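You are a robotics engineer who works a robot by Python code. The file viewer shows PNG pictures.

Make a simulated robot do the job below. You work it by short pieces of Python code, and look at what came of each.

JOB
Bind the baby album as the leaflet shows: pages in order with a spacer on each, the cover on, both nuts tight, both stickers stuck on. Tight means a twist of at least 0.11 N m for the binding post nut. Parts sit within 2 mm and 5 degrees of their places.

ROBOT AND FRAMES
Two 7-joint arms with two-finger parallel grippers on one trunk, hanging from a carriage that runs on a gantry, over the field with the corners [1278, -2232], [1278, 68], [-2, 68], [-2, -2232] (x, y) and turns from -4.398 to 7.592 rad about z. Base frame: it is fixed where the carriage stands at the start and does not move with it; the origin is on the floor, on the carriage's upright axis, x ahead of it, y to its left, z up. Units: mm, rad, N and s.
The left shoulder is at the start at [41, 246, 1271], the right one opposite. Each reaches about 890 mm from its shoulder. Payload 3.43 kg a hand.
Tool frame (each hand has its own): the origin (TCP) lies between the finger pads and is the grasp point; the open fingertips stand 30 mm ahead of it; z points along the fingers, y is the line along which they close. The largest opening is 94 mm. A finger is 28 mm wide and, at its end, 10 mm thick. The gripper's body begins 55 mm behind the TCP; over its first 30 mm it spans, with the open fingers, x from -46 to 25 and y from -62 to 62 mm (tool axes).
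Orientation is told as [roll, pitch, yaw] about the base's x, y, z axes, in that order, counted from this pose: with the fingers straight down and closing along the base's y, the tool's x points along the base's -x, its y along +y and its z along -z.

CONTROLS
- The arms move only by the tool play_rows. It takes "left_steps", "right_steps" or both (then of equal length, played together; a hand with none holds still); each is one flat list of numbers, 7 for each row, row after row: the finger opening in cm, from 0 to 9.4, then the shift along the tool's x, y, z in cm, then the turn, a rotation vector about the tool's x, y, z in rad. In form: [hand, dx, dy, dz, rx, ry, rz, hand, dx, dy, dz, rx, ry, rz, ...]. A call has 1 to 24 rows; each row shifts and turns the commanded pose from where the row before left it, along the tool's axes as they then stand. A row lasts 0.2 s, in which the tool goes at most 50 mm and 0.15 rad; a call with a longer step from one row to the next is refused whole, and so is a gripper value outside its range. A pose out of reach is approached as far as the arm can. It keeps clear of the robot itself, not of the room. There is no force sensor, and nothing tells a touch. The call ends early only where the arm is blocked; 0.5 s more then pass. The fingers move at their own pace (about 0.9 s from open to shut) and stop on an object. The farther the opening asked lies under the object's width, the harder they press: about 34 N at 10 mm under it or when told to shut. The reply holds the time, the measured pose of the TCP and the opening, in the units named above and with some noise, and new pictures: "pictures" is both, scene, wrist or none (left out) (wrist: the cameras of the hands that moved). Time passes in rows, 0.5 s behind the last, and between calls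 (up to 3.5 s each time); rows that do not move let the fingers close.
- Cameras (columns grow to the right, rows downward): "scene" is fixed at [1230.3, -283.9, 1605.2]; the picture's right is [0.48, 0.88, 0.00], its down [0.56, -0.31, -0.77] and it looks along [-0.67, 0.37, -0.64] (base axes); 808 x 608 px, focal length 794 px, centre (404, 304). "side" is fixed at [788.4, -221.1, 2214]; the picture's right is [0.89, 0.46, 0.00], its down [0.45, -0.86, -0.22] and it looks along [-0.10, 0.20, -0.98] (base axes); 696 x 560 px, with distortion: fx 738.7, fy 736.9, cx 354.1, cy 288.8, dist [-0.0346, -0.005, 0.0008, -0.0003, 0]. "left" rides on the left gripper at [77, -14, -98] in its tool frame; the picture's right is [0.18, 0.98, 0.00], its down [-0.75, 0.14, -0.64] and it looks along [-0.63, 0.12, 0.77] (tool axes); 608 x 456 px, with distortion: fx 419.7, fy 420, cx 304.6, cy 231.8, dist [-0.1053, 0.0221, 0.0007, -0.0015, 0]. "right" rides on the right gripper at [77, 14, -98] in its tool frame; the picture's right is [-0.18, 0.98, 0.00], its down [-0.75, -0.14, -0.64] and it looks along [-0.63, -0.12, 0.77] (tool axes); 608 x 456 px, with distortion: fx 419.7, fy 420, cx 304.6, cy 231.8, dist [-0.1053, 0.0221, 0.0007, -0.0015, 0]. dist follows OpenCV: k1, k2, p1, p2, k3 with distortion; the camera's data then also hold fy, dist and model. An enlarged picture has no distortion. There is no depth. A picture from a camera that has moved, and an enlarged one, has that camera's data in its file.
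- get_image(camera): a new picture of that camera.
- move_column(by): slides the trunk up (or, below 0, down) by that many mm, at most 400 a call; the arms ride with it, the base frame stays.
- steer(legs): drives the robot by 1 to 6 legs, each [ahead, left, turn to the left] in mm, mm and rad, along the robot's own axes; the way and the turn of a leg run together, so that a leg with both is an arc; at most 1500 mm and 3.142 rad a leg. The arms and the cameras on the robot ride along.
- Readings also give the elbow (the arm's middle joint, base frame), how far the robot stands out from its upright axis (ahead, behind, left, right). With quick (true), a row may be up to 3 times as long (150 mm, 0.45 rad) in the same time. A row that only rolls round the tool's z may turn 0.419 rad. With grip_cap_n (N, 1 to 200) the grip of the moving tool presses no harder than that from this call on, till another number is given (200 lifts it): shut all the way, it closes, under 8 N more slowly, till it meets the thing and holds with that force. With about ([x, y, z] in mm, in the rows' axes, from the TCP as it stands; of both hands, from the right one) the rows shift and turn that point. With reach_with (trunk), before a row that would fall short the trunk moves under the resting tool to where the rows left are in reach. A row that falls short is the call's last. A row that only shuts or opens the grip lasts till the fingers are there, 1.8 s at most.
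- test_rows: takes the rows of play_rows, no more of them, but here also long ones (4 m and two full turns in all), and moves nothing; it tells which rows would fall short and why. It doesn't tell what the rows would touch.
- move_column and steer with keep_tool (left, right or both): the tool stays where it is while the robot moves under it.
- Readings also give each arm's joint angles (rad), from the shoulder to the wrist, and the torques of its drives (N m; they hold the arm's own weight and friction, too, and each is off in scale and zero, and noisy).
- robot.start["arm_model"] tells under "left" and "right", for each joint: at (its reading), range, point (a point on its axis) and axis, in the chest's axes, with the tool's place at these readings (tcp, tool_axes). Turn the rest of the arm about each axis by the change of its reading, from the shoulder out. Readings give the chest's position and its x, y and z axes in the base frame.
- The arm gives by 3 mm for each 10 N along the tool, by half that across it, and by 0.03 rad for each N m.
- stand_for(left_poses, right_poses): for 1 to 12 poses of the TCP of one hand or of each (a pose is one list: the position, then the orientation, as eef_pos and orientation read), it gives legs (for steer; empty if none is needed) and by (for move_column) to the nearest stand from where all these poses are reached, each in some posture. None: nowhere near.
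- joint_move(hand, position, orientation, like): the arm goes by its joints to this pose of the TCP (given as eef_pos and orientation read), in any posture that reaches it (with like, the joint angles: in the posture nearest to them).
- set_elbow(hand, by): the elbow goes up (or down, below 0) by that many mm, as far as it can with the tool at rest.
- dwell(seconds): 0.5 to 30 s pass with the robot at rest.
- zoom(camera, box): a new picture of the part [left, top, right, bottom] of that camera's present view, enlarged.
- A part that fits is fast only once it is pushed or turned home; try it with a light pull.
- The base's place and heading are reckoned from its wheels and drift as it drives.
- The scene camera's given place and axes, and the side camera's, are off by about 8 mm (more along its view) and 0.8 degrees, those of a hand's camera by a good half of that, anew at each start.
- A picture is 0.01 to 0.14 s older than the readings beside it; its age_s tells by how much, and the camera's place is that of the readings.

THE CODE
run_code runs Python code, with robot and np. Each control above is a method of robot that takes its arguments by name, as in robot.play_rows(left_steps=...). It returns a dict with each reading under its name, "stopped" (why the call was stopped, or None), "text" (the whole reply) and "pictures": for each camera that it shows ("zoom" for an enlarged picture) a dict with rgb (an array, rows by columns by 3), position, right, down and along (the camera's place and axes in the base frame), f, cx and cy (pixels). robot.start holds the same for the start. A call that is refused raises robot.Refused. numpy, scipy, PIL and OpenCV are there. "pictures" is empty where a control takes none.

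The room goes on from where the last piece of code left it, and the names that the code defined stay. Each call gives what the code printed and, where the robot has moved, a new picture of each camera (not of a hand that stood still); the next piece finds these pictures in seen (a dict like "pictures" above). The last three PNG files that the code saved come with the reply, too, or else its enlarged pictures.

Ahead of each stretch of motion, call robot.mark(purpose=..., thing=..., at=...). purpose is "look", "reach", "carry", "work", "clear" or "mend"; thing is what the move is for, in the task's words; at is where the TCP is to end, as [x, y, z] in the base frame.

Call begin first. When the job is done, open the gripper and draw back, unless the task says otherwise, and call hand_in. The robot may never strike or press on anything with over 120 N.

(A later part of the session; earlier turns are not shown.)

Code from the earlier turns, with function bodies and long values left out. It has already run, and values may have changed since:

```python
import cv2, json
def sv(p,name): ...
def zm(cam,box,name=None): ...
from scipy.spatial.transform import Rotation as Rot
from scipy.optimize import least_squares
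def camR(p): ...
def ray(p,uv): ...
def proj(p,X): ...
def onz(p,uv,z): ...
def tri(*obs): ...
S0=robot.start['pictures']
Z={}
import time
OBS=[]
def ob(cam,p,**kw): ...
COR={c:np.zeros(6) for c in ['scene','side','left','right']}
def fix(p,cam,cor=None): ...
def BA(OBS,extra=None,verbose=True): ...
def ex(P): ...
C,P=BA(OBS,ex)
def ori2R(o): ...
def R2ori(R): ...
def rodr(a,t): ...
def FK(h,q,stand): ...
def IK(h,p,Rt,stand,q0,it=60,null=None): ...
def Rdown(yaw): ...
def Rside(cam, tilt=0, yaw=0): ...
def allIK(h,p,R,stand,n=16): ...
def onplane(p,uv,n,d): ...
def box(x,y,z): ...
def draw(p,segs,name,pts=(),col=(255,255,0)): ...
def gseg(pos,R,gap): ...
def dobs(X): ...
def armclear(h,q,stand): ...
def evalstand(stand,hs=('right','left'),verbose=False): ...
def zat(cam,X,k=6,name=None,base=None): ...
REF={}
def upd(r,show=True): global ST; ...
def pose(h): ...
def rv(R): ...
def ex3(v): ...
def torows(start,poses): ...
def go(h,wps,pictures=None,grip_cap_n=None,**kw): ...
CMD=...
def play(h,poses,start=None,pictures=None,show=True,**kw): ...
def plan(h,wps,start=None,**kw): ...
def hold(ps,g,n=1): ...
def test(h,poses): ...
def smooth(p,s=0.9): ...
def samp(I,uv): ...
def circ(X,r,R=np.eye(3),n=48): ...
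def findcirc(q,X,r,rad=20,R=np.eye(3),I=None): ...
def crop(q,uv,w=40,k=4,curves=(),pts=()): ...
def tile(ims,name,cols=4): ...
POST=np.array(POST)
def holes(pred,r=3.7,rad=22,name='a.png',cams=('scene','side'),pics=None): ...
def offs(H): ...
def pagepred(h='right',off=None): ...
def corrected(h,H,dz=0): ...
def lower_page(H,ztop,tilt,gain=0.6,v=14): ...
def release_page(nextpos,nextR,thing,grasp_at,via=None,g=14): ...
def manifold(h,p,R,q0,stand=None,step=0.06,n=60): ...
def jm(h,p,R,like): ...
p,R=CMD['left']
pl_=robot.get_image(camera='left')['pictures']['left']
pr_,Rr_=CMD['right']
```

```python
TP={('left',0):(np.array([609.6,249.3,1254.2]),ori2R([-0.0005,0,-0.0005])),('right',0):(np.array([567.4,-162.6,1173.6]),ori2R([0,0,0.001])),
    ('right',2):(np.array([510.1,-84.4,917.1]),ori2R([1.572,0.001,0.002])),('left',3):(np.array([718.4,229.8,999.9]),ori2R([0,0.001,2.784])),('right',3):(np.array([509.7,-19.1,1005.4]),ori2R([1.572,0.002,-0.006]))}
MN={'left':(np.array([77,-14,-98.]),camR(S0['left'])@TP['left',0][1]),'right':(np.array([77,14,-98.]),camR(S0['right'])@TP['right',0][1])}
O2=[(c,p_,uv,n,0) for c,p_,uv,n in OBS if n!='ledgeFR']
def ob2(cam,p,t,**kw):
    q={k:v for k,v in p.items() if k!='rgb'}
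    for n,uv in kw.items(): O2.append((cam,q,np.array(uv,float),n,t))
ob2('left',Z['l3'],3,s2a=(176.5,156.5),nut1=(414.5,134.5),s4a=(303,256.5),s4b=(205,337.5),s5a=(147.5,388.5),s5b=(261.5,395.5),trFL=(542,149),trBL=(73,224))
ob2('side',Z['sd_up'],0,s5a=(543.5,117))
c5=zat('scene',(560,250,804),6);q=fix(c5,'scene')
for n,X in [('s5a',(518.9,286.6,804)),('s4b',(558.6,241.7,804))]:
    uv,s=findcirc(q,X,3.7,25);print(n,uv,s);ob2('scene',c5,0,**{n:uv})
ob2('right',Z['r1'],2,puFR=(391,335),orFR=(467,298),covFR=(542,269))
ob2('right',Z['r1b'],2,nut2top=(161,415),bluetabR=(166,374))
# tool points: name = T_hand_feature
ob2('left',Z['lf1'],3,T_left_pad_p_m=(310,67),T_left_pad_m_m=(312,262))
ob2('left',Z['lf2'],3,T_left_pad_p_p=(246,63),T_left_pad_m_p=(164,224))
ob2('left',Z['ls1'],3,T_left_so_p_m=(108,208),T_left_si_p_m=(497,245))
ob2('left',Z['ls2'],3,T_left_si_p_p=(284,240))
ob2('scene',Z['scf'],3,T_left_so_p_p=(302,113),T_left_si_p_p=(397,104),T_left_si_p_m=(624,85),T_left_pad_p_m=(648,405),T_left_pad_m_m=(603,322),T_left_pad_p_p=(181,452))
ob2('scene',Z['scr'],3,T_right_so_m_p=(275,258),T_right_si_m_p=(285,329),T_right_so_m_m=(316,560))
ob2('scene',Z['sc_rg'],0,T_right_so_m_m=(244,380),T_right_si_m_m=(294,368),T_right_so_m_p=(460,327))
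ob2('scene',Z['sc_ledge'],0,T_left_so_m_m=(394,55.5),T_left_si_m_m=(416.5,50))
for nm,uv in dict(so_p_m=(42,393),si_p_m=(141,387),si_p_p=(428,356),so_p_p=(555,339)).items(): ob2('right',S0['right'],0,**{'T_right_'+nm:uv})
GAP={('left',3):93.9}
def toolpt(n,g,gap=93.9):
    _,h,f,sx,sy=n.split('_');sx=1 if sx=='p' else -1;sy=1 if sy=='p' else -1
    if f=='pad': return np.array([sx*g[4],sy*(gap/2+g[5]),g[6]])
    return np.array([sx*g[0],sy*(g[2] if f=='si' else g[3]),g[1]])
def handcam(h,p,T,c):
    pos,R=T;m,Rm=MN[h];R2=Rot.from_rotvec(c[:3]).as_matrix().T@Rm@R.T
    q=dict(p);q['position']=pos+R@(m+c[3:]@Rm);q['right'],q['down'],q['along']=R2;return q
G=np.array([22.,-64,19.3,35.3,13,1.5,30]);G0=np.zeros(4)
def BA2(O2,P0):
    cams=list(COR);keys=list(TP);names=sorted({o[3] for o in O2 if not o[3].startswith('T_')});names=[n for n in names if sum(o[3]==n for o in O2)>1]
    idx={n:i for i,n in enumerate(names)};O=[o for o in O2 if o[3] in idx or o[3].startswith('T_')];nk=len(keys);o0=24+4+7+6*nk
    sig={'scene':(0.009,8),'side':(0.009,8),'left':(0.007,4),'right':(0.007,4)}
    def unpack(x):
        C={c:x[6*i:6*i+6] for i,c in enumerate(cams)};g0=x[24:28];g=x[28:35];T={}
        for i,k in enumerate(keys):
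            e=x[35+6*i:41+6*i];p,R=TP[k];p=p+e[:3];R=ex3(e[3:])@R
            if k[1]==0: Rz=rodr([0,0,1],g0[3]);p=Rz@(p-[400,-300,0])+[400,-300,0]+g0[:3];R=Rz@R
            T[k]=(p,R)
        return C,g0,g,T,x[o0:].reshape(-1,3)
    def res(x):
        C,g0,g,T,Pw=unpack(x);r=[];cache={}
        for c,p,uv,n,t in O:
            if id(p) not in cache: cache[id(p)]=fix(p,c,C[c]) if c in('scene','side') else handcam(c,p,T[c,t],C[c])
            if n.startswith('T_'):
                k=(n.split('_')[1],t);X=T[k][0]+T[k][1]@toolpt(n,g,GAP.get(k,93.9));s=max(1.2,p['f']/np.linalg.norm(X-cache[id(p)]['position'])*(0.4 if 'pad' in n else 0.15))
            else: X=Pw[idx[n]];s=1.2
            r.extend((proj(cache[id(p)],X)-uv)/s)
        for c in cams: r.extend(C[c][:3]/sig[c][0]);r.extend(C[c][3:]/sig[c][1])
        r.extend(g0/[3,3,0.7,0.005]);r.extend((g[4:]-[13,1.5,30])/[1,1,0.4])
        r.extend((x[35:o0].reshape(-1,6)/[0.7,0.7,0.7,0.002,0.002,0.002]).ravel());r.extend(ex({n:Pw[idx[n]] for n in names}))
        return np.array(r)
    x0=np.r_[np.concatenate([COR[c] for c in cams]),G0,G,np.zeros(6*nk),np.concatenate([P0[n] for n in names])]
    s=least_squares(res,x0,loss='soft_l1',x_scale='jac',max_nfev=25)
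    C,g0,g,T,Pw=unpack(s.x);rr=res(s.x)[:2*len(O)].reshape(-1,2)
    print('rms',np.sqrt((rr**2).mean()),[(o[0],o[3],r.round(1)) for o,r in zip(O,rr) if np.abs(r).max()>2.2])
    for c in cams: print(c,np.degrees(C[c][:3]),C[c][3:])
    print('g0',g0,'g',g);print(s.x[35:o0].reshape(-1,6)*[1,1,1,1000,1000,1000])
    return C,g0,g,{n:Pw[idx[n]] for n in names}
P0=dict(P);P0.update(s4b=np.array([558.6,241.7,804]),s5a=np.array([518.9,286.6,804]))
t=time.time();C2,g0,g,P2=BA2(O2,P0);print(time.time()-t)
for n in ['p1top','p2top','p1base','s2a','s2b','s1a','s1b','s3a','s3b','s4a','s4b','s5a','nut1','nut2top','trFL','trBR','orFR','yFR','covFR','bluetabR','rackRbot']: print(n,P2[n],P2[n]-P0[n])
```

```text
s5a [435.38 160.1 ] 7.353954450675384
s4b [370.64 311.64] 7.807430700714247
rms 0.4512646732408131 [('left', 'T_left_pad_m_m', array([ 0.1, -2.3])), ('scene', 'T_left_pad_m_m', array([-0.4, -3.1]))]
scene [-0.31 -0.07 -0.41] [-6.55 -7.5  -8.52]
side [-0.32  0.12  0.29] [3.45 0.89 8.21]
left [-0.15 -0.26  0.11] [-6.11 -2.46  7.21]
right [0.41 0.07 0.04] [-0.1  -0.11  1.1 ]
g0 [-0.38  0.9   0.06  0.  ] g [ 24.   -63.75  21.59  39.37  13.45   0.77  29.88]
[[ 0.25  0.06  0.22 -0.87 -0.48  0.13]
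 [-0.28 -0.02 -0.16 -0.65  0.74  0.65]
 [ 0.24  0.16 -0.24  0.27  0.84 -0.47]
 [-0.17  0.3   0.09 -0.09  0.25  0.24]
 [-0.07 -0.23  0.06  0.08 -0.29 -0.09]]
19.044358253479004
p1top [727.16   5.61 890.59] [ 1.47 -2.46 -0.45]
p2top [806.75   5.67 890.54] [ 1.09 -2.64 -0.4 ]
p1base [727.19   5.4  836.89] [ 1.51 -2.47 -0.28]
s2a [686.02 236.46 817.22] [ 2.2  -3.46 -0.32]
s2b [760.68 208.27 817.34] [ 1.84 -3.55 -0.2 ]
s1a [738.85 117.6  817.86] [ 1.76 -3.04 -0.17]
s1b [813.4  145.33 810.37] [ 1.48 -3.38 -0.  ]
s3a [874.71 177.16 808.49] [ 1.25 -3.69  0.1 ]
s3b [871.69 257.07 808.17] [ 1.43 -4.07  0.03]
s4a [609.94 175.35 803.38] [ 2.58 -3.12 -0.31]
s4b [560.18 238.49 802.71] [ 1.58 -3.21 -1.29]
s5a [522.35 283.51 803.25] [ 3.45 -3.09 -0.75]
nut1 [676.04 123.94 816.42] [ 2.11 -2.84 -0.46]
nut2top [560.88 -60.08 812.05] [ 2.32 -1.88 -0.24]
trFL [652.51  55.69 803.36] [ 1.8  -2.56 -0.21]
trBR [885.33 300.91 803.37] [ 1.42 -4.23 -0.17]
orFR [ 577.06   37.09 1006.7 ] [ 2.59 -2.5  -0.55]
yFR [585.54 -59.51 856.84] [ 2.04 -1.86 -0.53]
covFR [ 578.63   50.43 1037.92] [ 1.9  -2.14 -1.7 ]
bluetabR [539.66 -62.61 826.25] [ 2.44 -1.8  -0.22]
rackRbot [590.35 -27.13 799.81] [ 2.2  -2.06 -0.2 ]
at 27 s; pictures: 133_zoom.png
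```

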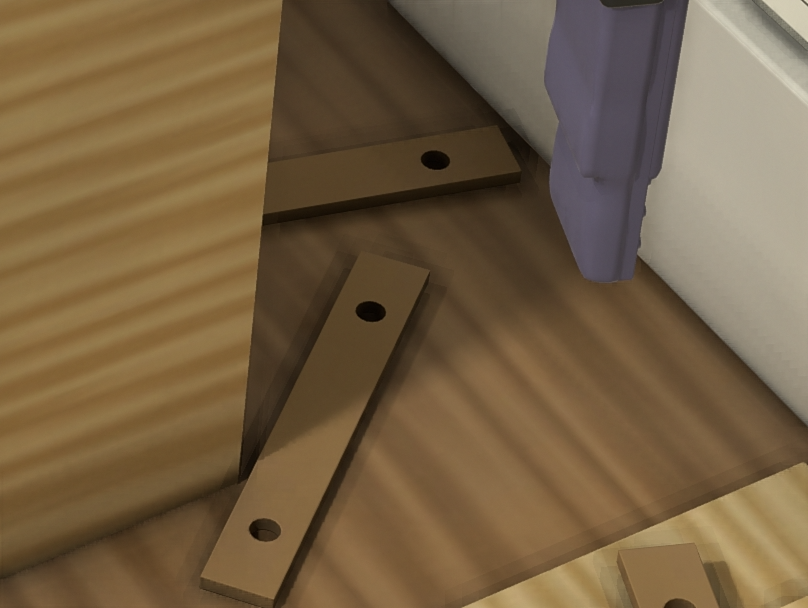

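```python
_ex=ex
def ex(P):
    r=_ex(P)
    for a,b in [('p1top','p2top'),('s1a','s1b'),('s2a','s2b'),('s3a','s3b'),('s4a','s4b'),('covh1','covh2')]: r.append((np.linalg.norm(P[a]-P[b])-80)/0.25)
    r.append((P['s4a'][2]-P['s4b'][2])/0.3);r.append((P['s4a'][2]-P['s5a'][2])/0.3)
    return r
oldPOSTuv=[{c:proj(fix(REF['posts',c],c),X) for c in ('scene','side')} for X in POST]
COR.update(C2);G,G0=g,g0
C2,G0,G,P2=BA2(O2,P2);COR.update(C2);P.update(P2)
POST=np.array([tri(*[(fix(REF['posts',c],c),u[c]) for c in u])[0] for u in oldPOSTuv]);PC=POST.mean(0);print(POST)
for n in P: print(n,P[n],end='; ')
def hc(p,h='left',T=None):
    # calibrated hand camera for picture p, at the tool pose T
    return handcam(h,p,T if T is not None else tpose(h),COR[h])
def tpose(h):
    pm,Rm=pose(h);return (pm+CMD[h][0])/2,Rm
P['s5b']=onz(hc(Z['l3']),(261.5,395.5),P['s5a'][2]);print('\ns5b',P['s5b'],np.linalg.norm(P['s5b']-P['s5a']))
def posts(name='b.png'):
    global POST,PC
    Q={c:fix(zat(c,PC,6),c) for c in ('scene','side')};out=[];ims=[]
    for i,X in enumerate(POST):
        uv={}
        for c in Q:
            ref=fix(REF['posts',c],c);u0=oldPOSTuv[i][c];w=13 if c=='scene' else 8
            a=np.float32(ref['rgb']);b=np.float32(Q[c]['rgb']);u1=proj(Q[c],tri(*[(fix(REF['posts',k],k),oldPOSTuv[i][k]) for k in Q])[0])
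            T=cv2.getRectSubPix(a,(2*w+1,2*w+1),(u0[0]-0.5,u0[1]-0.5+w*0.45));best=None
            for dx in np.arange(-6,6.1,0.25):
                for dy in np.arange(-6,6.1,0.25):
                    B=cv2.getRectSubPix(b,(2*w+1,2*w+1),(u1[0]-0.5+dx,u1[1]-0.5+w*0.45+dy));e=np.minimum(np.abs(B-T).sum(-1),60).mean()
                    if best is None or e<best[0]: best=(e,dx,dy)
            uv[c]=u1+best[1:];ims.append(crop(Q[c],uv[c],24,3,[proj(Q[c],circ(X,1.95,n=12)[0])],[uv[c]]))
        Y,e=tri(*[(Q[c],uv[c]) for c in Q]);out.append(Y);print('  post',Y,e,'moved',Y-X)
    tile(ims,name);return np.array(out)
Pn=posts('a.png')
```

```text
rms 0.4543319600793334 [('left', 'T_left_pad_m_m', array([ 0.1, -2.3])), ('scene', 'T_left_pad_m_m', array([-0.4, -3.1]))]
scene [-0.3  -0.07 -0.4 ] [-6.72 -7.31 -9.12]
side [-0.32  0.12  0.3 ] [3.47 1.07 7.4 ]
left [-0.16 -0.26  0.11] [-6.1  -2.44  7.04]
right [0.4  0.07 0.04] [-0.11 -0.09  0.92]
g0 [-0.44  0.74  0.07  0.  ] g [ 24.06 -63.89  21.6   39.39  13.45   0.81  29.84]
[[ 0.26  0.15  0.25 -0.78 -0.46  0.14]
 [-0.28 -0.11 -0.17 -0.6   0.75  0.61]
 [ 0.24  0.1  -0.26  0.26  0.81 -0.47]
 [-0.07  0.19  0.05 -0.02  0.29  0.26]
 [-0.14 -0.33  0.11  0.06 -0.29 -0.13]]
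[[727.31   5.26 890.99]
 [807.09   5.36 890.91]]
bBR [833.68  16.9  837.  ]; bFL [ 701.02 -106.09  838.17]; bFR [ 833.44 -106.31  838.15]; bluetabL [525.55 -62.99 828.  ]; bluetabR [539.6  -62.83 826.21]; covFL [ 447.29   50.77 1038.47]; covFR [ 578.61   50.28 1037.93]; covh1 [ 472.67  162.03 1038.51]; covh2 [ 552.66  162.07 1038.31]; cube1 [836.59 165.17 814.26]; cube2 [836.46 245.28 813.68]; grFL [461.26  -6.7  947.59]; greenFR [587.14  14.37 946.18]; hearttip [789.3  221.04 804.84]; jigBR [848.17  28.55 834.67]; jigFL [ 685.76 -117.54  833.35]; ledgeFR [896.55 315.88 803.95]; lfBL [466.43 317.78 888.63]; mlBR [313.58 315.85 895.48]; nut1 [676.08 123.79 816.36]; nut2top [560.83 -60.3  811.99]; orFL [ 448.53   37.09 1006.31]; orFR [ 577.03   36.93 1006.7 ]; p1base [727.18   5.23 836.72]; p1top [727.1    5.43 890.53]; p2base [807.22   5.4  836.93]; p2top [806.99   5.43 890.51]; pinkFL [462.51 -45.95 885.77]; pinktabL [571.18 -39.85 887.14]; pinktabR [585.28 -37.5  886.57]; puFL [448.56  21.   977.07]; puFR [576.73  21.01 976.65]; rackLtopF [ 433.97   84.18 1039.09]; rackRbot [590.31 -27.34 799.73]; rackRtopF [ 590.01   84.59 1038.58]; redFR [576.78 -10.7  916.34]; redtabL [455.84 -22.71 918.19]; s1a [738.91 117.44 817.8 ]; s1b [813.55 145.2  810.28]; s2a [686.03 236.4  817.1 ]; s2b [760.84 208.12 817.31]; s3a [874.87 177.02 808.41]; s3b [871.85 256.96 808.1 ]; s4a [609.88 175.25 803.13]; trBL [652.06 299.86 803.25]; trBR [885.51 300.83 803.3 ]; trFL [652.54  55.5  803.29]; trFR [886.6   56.18 803.42]; yFR [585.51 -59.73 856.78]; yphotoFR [563.12 -39.59 862.42]; s4b [560.51 238.19 803.1 ]; s5a [522.27 283.51 803.14]; 
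s5b [502.56 206.07 803.14] 79.90127391771527
  post [727.37   4.77 890.9 ] [0.0, 0.0] moved [ 0.06 -0.49 -0.08]
  post [807.26   4.49 891.1 ] [0.0, 0.0] moved [ 0.17 -0.87  0.19]
at 27 s; pictures: a.png
```

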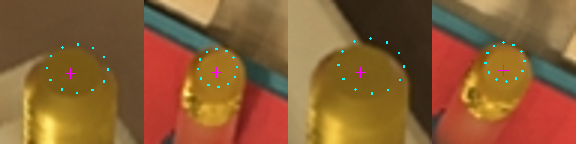

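```python
POST=Pn;PC=POST.mean(0)
def foot(c,R,gap):
    s=[]
    for sg in (1,-1): s+=[(c+R@a,c+R@b) for a,b in box((-14,14),(sg*gap/2,sg*(gap/2+10)),(30,30.01))]
    return s
def spacer_pose(a,b,near=-np.pi):
    c=(a+b)/2;d=b-a;yaw=np.arctan2(-d[1],-d[0]);yaw=yaw+np.round((near-yaw)/np.pi)*np.pi;return c,yaw
c,yw=spacer_pose(P['s2a'],P['s2b']);print(c,yw)
gp=np.array([c[0],c[1],843.5])
q=fix(REF['tray1','side'],'side');draw(q,foot(gp,Rdown(yw),26),'a.png')
```

```text
[723.44 222.26 817.21] -3.503019564389184
at 27 s; pictures: a.png
```

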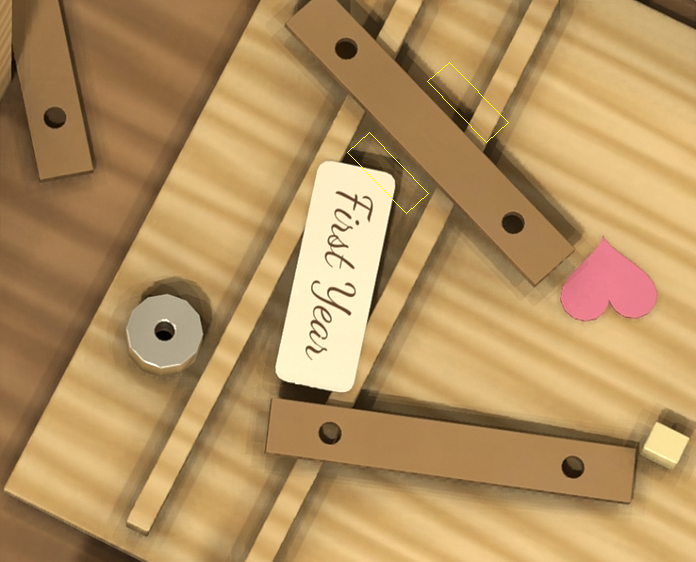

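```python
RL=Rdown(yw);gp=np.array([c[0],c[1],843.5])+RL@[17,0,0]
robot.mark(purpose='reach',thing='spacer',at=[float(x) for x in gp.round(1)])
ps=plan('left',[(gp+[0,0,70],RL,25),(gp+[0,0,12],RL,25,28)],v=36);print(test('left',ps))
r=play('left',ps,pictures='none')
p,R=tpose('left')
Z['l4']=zm('left',[150,0,470,300]);draw(hc(Z['l4']),foot(p,R,25)+foot(gp,RL,25),'a.png',[P['s2a'],P['s2b']])
draw(fix(zat('scene',gp-[0,0,15],6),'scene'),foot(p,R,25),'b.png')
```

```text
every row is in reach
left t 29.1 rows 7 pos [739.8 215.  854.1] err [ 0.46 -1.25 -1.4 ] rot err deg [0.04 0.11 0.16] gap 24.8 q [1.087, 1.333, -1.845, 1.6, -0.827, -0.131, -1.691] elbow [535.6, 269.2, 1316.5] chest [404.2, -299.3, 1373.6]
at 29 s; pictures: scene, left, side, a.png, b.png
```

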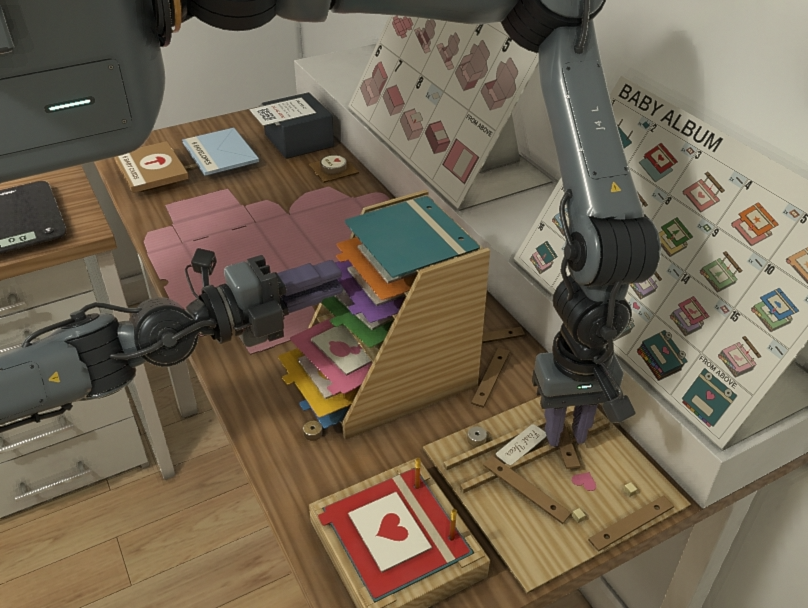

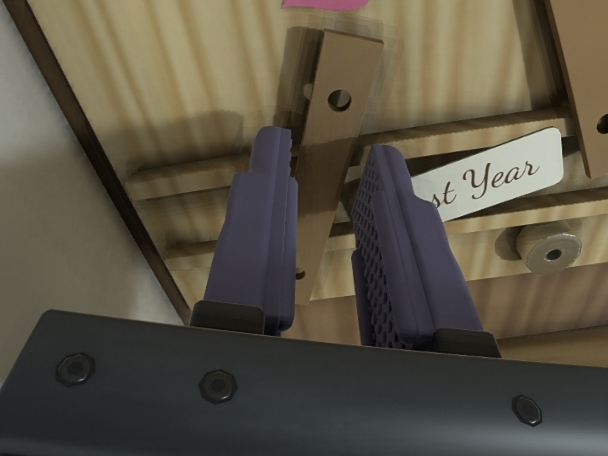

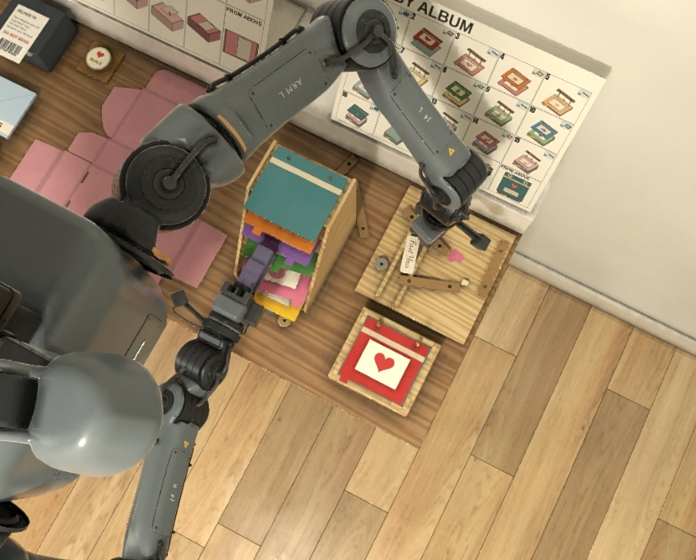

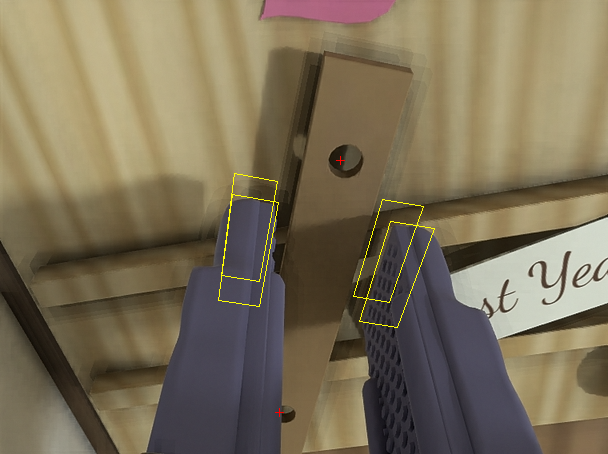

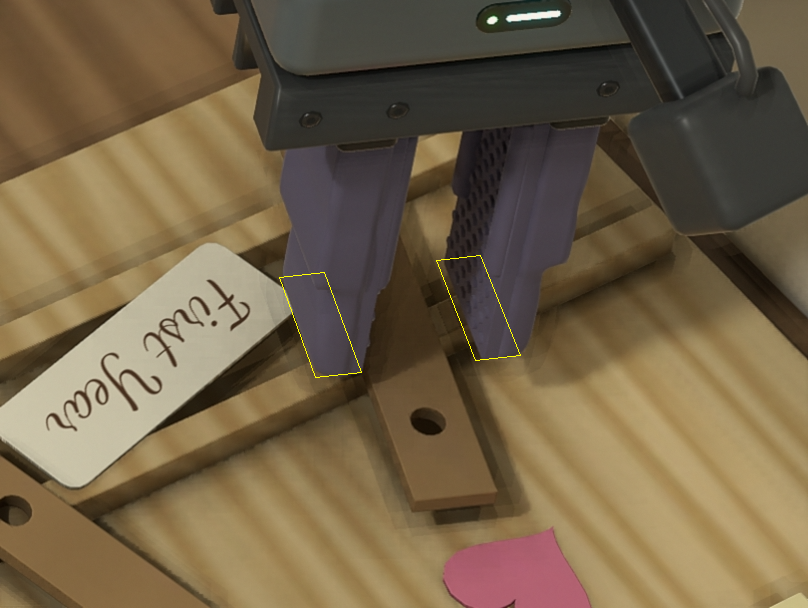

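```python
g2=gp+[-0.2,-0.7,0.4]
ps=hold(plan('left',[(g2,RL,25)],v=7),0)
r=play('left',ps,pictures='none',grip_cap_n=20)
zat('scene',gp-[0,0,15],6,'a.png');zm('left',[220,20,440,200],'b.png')
```

```text
left t 30.7 rows 5 pos [740.1 214.9 844.4] err [ 0.96 -0.65  0.5 ] rot err deg [ 0.11 -0.04  0.16] gap 17.4 q [1.066, 1.312, -1.85, 1.578, -0.803, -0.129, -1.693] elbow [543.5, 268.6, 1308.3] chest [404.2, -299.3, 1373.6]
at 31 s; pictures: scene, left, side, a.png, b.png
```

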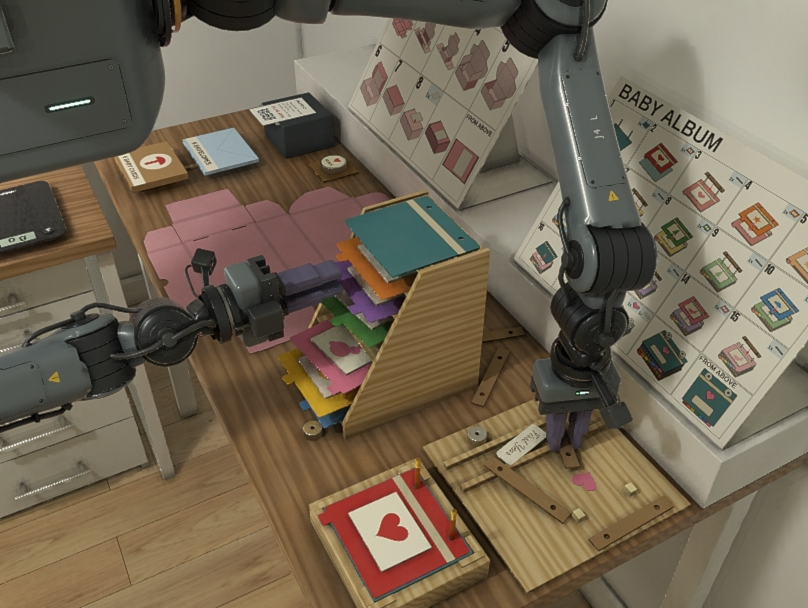

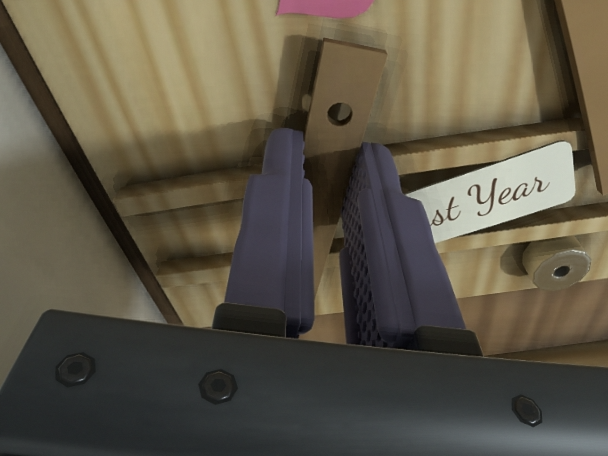

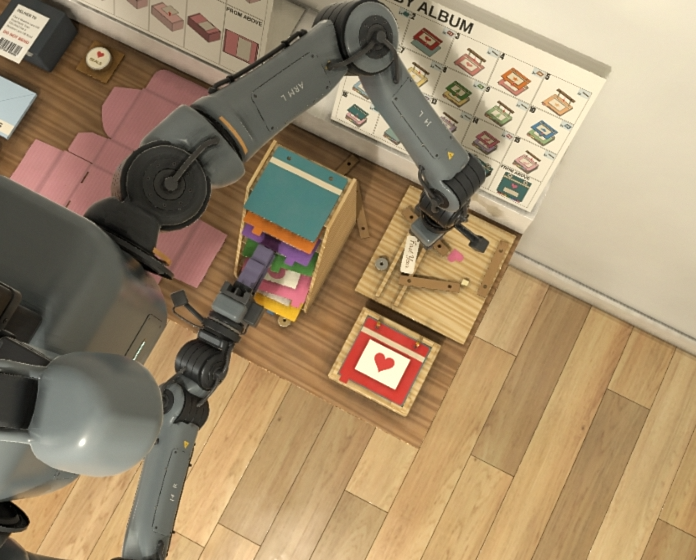

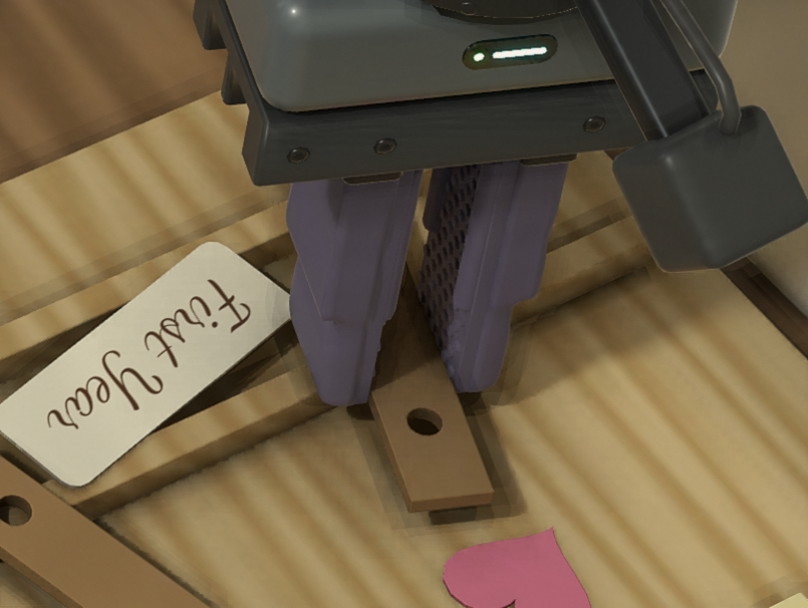

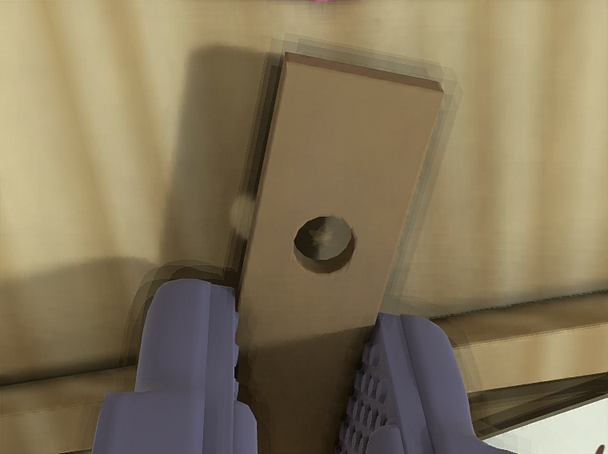

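```python
def postyaw(): d=POST[1]-POST[0];return np.arctan2(d[1],d[0])
RJ=Rdown(-np.pi+postyaw())
tgt=np.array([POST[1][0]-23,POST[1][1],929.5])
robot.mark(purpose='carry',thing='spacer',at=[float(tgt[0].round()),float(tgt[1].round()),870])
ps=plan('left',[(CMD['left'][0]+[0,0,45],None,0,22),((775,70,936),RJ,0),(tgt,RJ,0,28)],v=40,blend=25);print(test('left',ps))
r=play('left',ps,pictures='none')
A=zat('scene',POST[1]+[-20,0,5],6,'a.png');B=zm('left',[220,20,440,200],'b.png');C_=zat('side',PC,6,'c.png')
```

```text
every row is in reach
left t 33.3 rows 11 pos [784.6   5.6 928. ] err [ 0.34  1.11 -1.5 ] rot err deg [-0.   -0.06 -0.07] gap 17.0 q [1.251, 1.035, -1.761, 1.937, -1.185, -0.314, -0.716] elbow [633.8, 220.6, 1302.9] chest [404.7, -299.3, 1371.5]
at 33 s; pictures: scene, left, side, a.png, b.png, c.png
```

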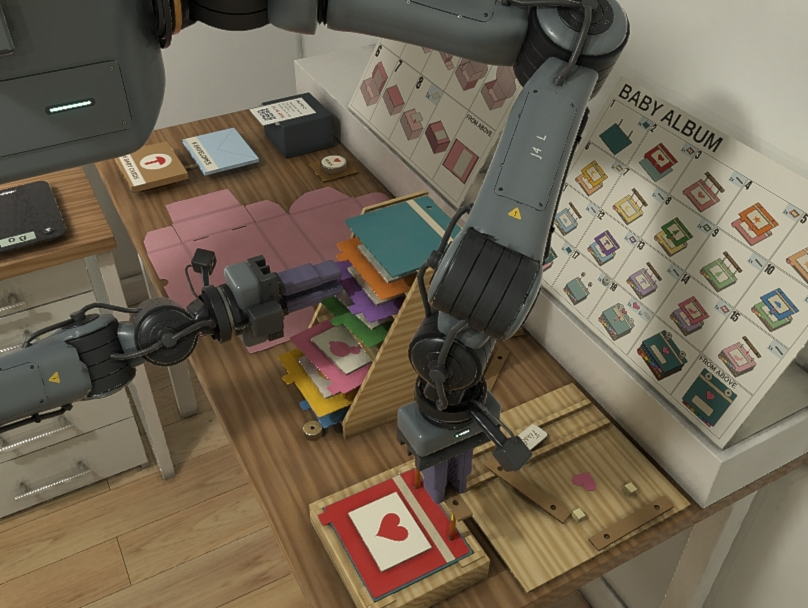

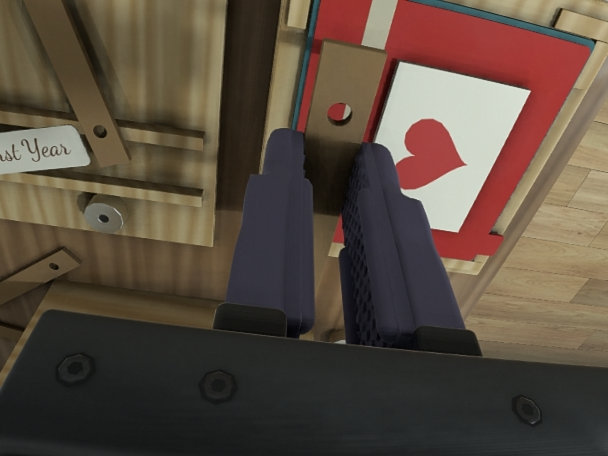

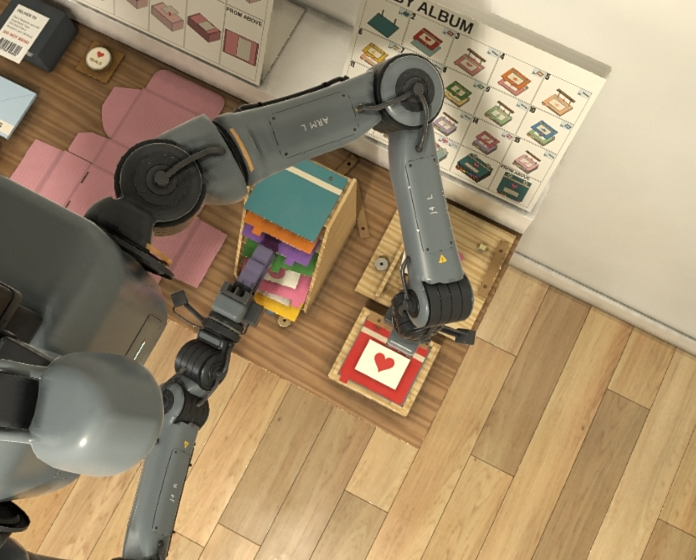

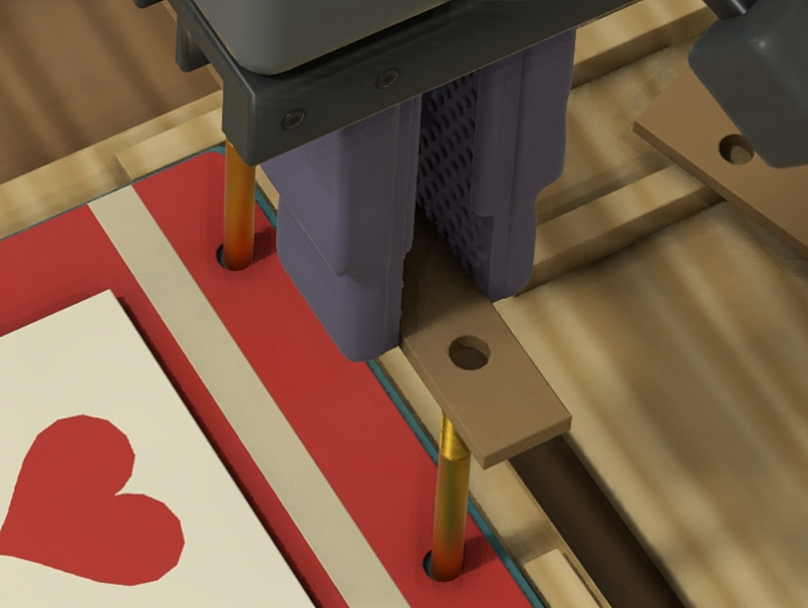

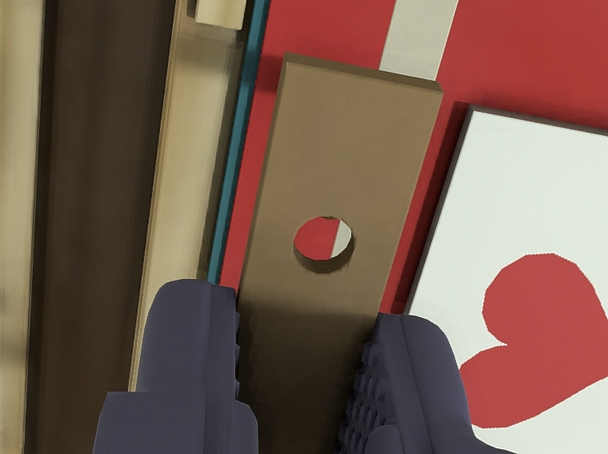

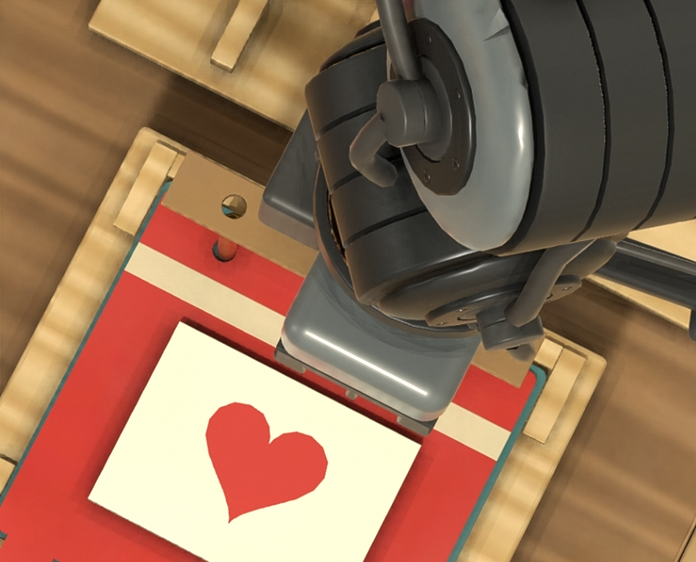

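```python
def sp_holes(off=(23,0,26.3),rad=16,name='a.png',use=('side','scene')):
    p,R=tpose('left');near=p+R@np.array(off,float);far=near-80*R[:,0];obs=[];ims=[]
    for i,(X,c) in enumerate([(far,'side'),(near,'scene')]):
        if c not in use: continue
        q=fix(zat(c,X,6),c);uv,s=findcirc(q,X,3.7,rad);obs.append((i,q,uv,s))
    y0=np.arctan2(R[1,0],R[0,0])
    def HH(x): d=np.array([np.cos(x[3]),np.sin(x[3]),0])*40;return np.array([x[:3]-d,x[:3]+d])
    c0=(near+far)/2
    def res(x):
        H=HH(x);r=[(proj(q,H[i])-uv)/0.8 for i,q,uv,s in obs];return np.r_[np.concatenate(r),(x[2]-c0[2])/1.0,(x[3]-y0)/0.006,(x[:2]-c0[:2])/5]
    s=least_squares(res,np.r_[c0,y0]);H=HH(s.x)
    for i,q,uv,sc_ in obs: ims.append(crop(q,uv,32,2.5,[proj(q,circ(H[i],3.7,n=20)[0])]))
    print('  holes',H[0],H[1],'vs robot',s.x[:3]-c0,'yaw vs robot',round(np.degrees(s.x[3]-y0),2),'res',s.fun[:4],[round(o[3],1) for o in obs]);tile(ims,name);return H
H=sp_holes();offs(H)
p,R=tpose('left');q=hc(B);uv,s=findcirc(q,p+R@[23,0,26.3],3.7,20);print(uv,s,(onz(q,uv,p[2]-26.3)-p)@R)
```

```text
holes [726.37   7.04 902.9 ] [806.37   6.61 902.9 ] vs robot [-1.08  1.7   0.47] yaw vs robot -0.05 res [-0.23 -0.03  0.09  0.12] [np.float64(5.7), np.float64(6.0)]
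  to posts [  0.94  -2.2  -11.91] yaw deg 0.11 dz between holes 0.0 dist 80.0
[324.15 245.6 ] 5.536743318437641 [22.86 -0.02 26.32]
at 33 s; pictures: a.png
```

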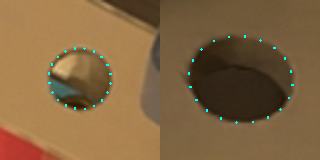

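```python
p2,R2=corrected('left',H,-6.0)
r=play('left',plan('left',[(p2,R2,0)],v=5),pictures='none')
H=sp_holes();offs(H)
```

```text
to posts [  0.94  -2.2  -11.91] yaw deg 0.11 dz between holes 0.0 dist 80.0
left t 34.2 rows 3 pos [785.5   2.8 924.6] err [0.3  0.47 1.1 ] rot err deg [-0.06  0.06 -0.23] gap 17.0 q [1.243, 1.023, -1.765, 1.923, -1.175, -0.319, -0.717] elbow [636.5, 219.2, 1300.6] chest [404.6, -299.3, 1371.5]
  holes [727.58   3.18 897.98] [807.58   2.72 897.98] vs robot [-0.74  0.32  0.21] yaw vs robot -0.01 res [-0.09 -0.03  0.03  0.05] [np.float64(7.0), np.float64(6.3)]
  to posts [-0.27  1.68 -6.98] yaw deg 0.13 dz between holes 0.0 dist 80.0
at 34 s; pictures: scene, left, side, a.png
```

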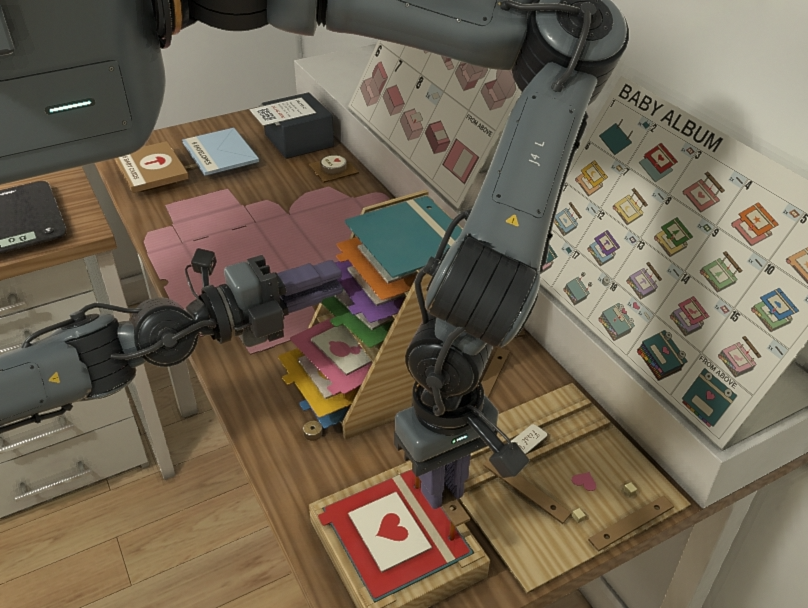

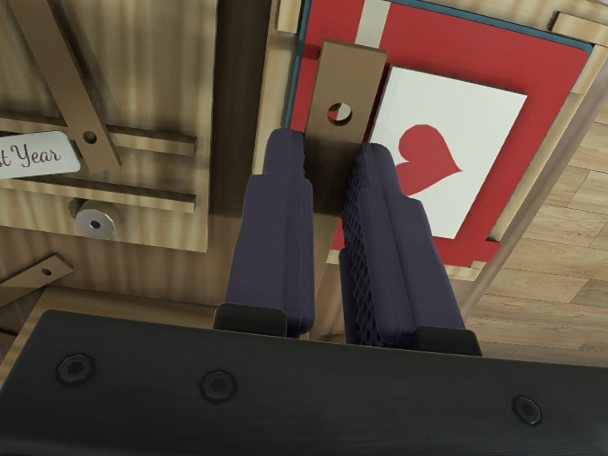

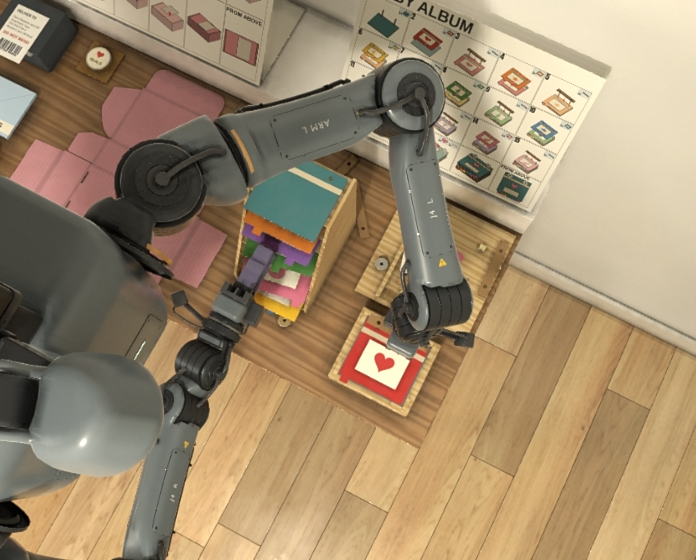

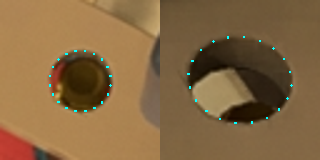

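```python
def enter(h,H,dz,gain=0.7):
    d,yaw=offs(H);p,R=CMD[h];c=H.mean(0);Rz=rodr([0,0,1],yaw);p2=c+Rz@(p-c)+gain*np.array([d[0],d[1],0]);R2=Rz@R
    return play(h,[(p2+[0,0,dz*u],R2,0) for u in (0.1,0.35,0.68,1)],pictures='none')
r=enter('left',H,-7.5)
H=sp_holes();offs(H)
```

```text
to posts [-0.27  1.68 -6.98] yaw deg 0.13 dz between holes 0.0 dist 80.0
left t 35.6 rows 4 pos [783.9   3.6 916.6] err [-1.11  0.06  0.6 ] rot err deg [0.06 0.   0.1 ] gap 17.0 q [1.227, 1.019, -1.768, 1.908, -1.155, -0.326, -0.726] elbow [633.5, 217.8, 1296.9] chest [404.7, -299.4, 1371.5]
  holes [727.51   4.24 890.15] [807.51   4.3  890.15] vs robot [0.05 0.72 0.15] yaw vs robot -0.11 res [-0.19  0.08  0.12  0.03] [np.float64(8.0), np.float64(7.1)]
  to posts [-0.19  0.36  0.84] yaw deg -0.24 dz between holes 0.0 dist 80.0
at 36 s; pictures: scene, left, side, a.png
```

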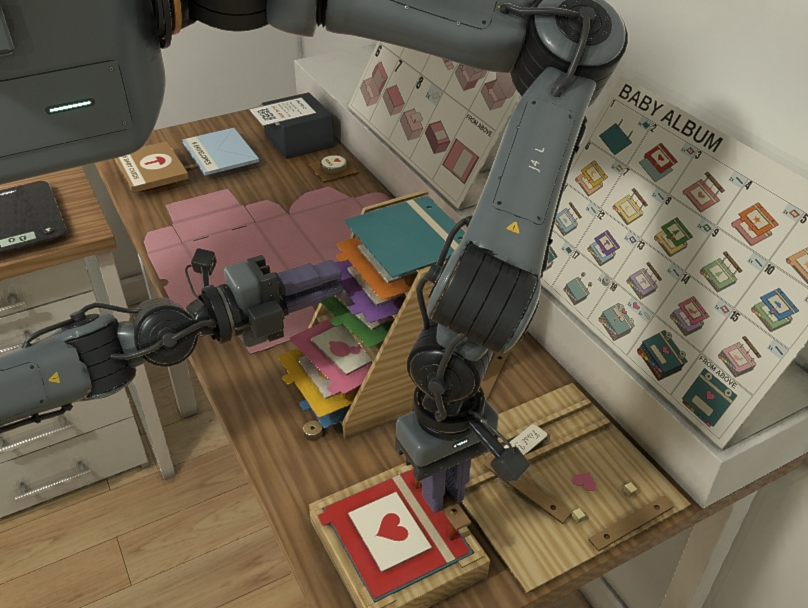

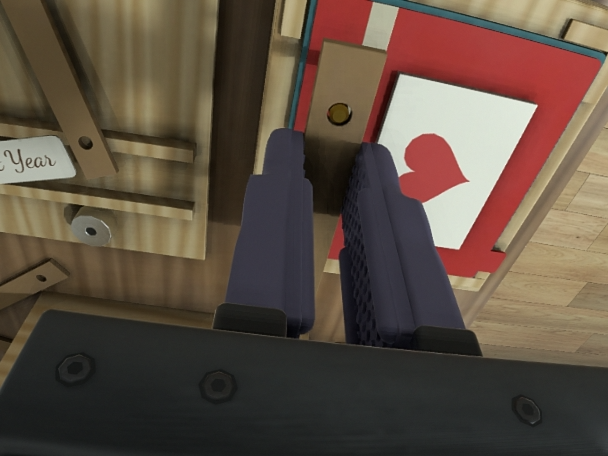

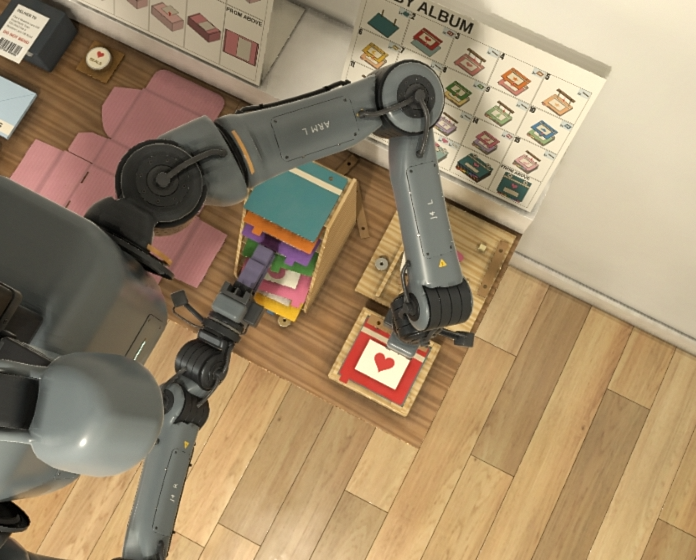

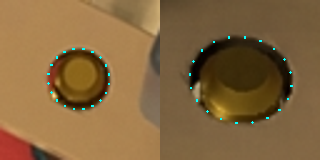

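```python
def lower_spacer(H,ztop,gain=0.5):
    p,R=CMD['left'];d=PC-H.mean(0);d[2]=0
    return play('left',plan('left',[(p+gain*d+[0,0,ztop-H[:,2].mean()],R,0)],v=13),pictures='none')
def spacer_grasp(a,b,off=17,near=-np.pi,depth=3.6):
    c,yw=spacer_pose(a,b,near);R=Rdown(yw);x=(b-a)/np.linalg.norm(b-a);x*=np.sign(x@R[:,0]);y=R[:,1];z=np.cross(x,y);R=np.c_[x,y,z]
    return c+R@[off,0,depth-30],R
def release_spacer(wps,thing,at,pictures='none'):
    p,R=CMD['left'];up=np.array([p[0],p[1],935.])
    robot.mark(purpose='clear',thing='spacer',at=[float(x) for x in up.round()])
    ps=[(p,R,24)]*3+plan('left',[(up,R,24)],v=30,start=(p,R))[:-1]
    ps=[(a,b,24) for a,b,g in ps]
    play('left',ps,pictures='none')
    if wps is None: return
    robot.mark(purpose='reach',thing=thing,at=[float(x) for x in np.round(at)])
    ps=plan('left',wps,v=42,blend=25);print(test('left',ps))
    return play('left',ps,pictures=pictures)
r=lower_spacer(H,843.2)
H=sp_holes();offs(H)
gp,RL=spacer_grasp(P['s1a'],P['s1b']);print(gp,RL)
```

```text
left t 37.4 rows 6 pos [785.8   5.  869. ] err [ 0.88  1.28 -0.05] rot err deg [0.06 0.   0.1 ] gap 17.0 q [1.141, 0.969, -1.792, 1.794, -1.047, -0.356, -0.805] elbow [642.6, 209.8, 1275.9] chest [404.7, -299.3, 1371.5]
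  holes [727.89   4.79 843.24] [807.89   5.07 843.24] vs robot [-0.47  0.59  0.52] yaw vs robot 0.05 res [-0.16 -0.17  0.02  0.16] [np.float64(4.9), np.float64(4.9)]
  to posts [-0.57 -0.3  47.76] yaw deg -0.4 dz between holes 0.0 dist 80.0
[794.42 138.08 838.72] [[ 0.93  0.35 -0.09]
 [ 0.35 -0.94 -0.03]
 [-0.09  0.   -1.  ]]
at 37 s; pictures: scene, left, side, a.png
```

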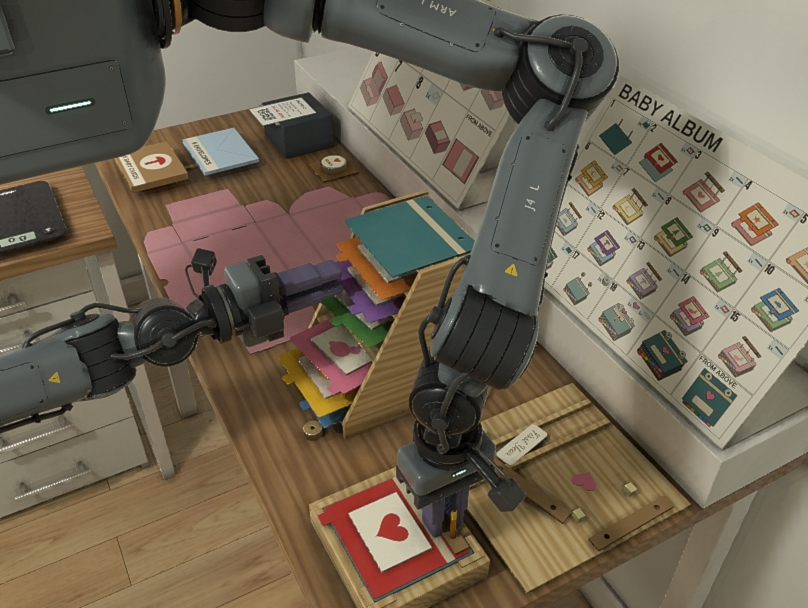

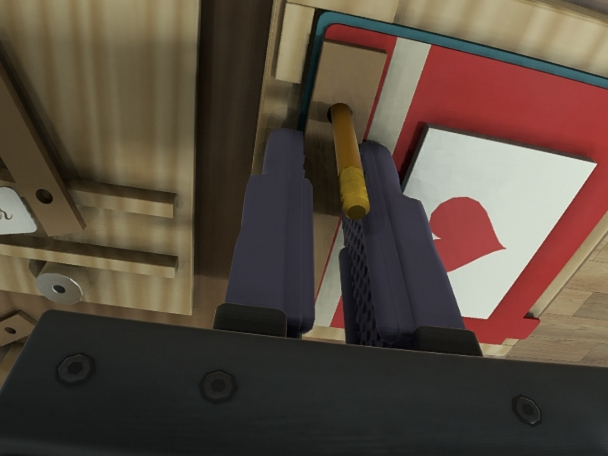

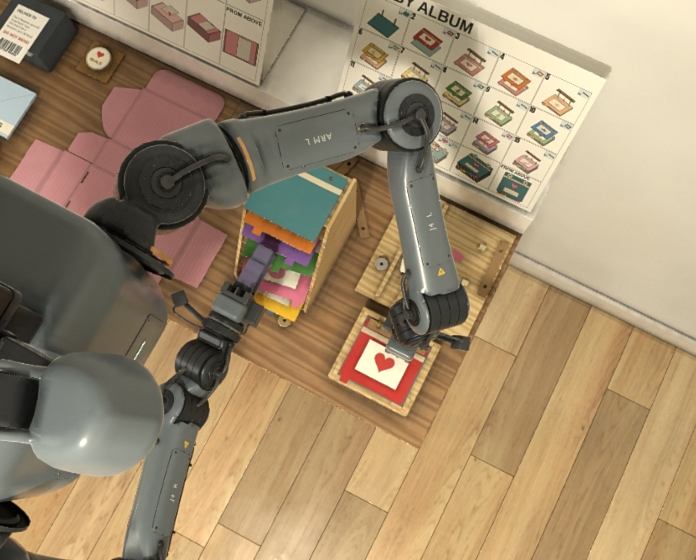

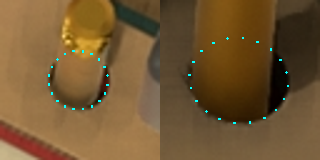

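```python
r=release_spacer([((786,50,940),None,25),(gp-RL[:,2]*50,RL,25),(gp-RL[:,2]*14,RL,25,24)],'spacer',gp)
p,R=tpose('left')
Z['l4']=zm('left',[150,0,470,300]);draw(hc(Z['l4']),foot(gp,RL,25),'a.png',[P['s1a'],P['s1b']])
Pn=posts('b.png');POST=Pn;PC=POST.mean(0)
zat('scene',PC-[0,20,30],5,'c.png')
```

```text
left t 39.9 rows 7 pos [785.9   3.  930.4] err [ 0.98 -0.72  0.69] rot err deg [ 0.06 -0.23 -0.01] gap 24.2 q [1.232, 1.031, -1.733, 1.937, -1.197, -0.323, -0.707] elbow [632.7, 221.6, 1302.8] chest [404.6, -299.3, 1371.5]
every row is in reach
left t 42.4 rows 8 pos [796.6 137.9 854.2] err [ 0.94 -0.64  1.54] rot err deg [-0.14 -0.12  0.28] gap 24.2 q [1.093, 1.096, -1.747, 1.491, -1.019, -0.101, -0.836] elbow [605.6, 233.2, 1289.4] chest [403.6, -299.3, 1375.7]
  post [727.61   4.79 891.  ] [0.0, 0.0] moved [0.24 0.02 0.09]
  post [807.33   4.57 890.82] [0.0, 0.0] moved [ 0.07  0.08 -0.28]
at 42 s; pictures: scene, left, side, a.png, b.png, c.png
```

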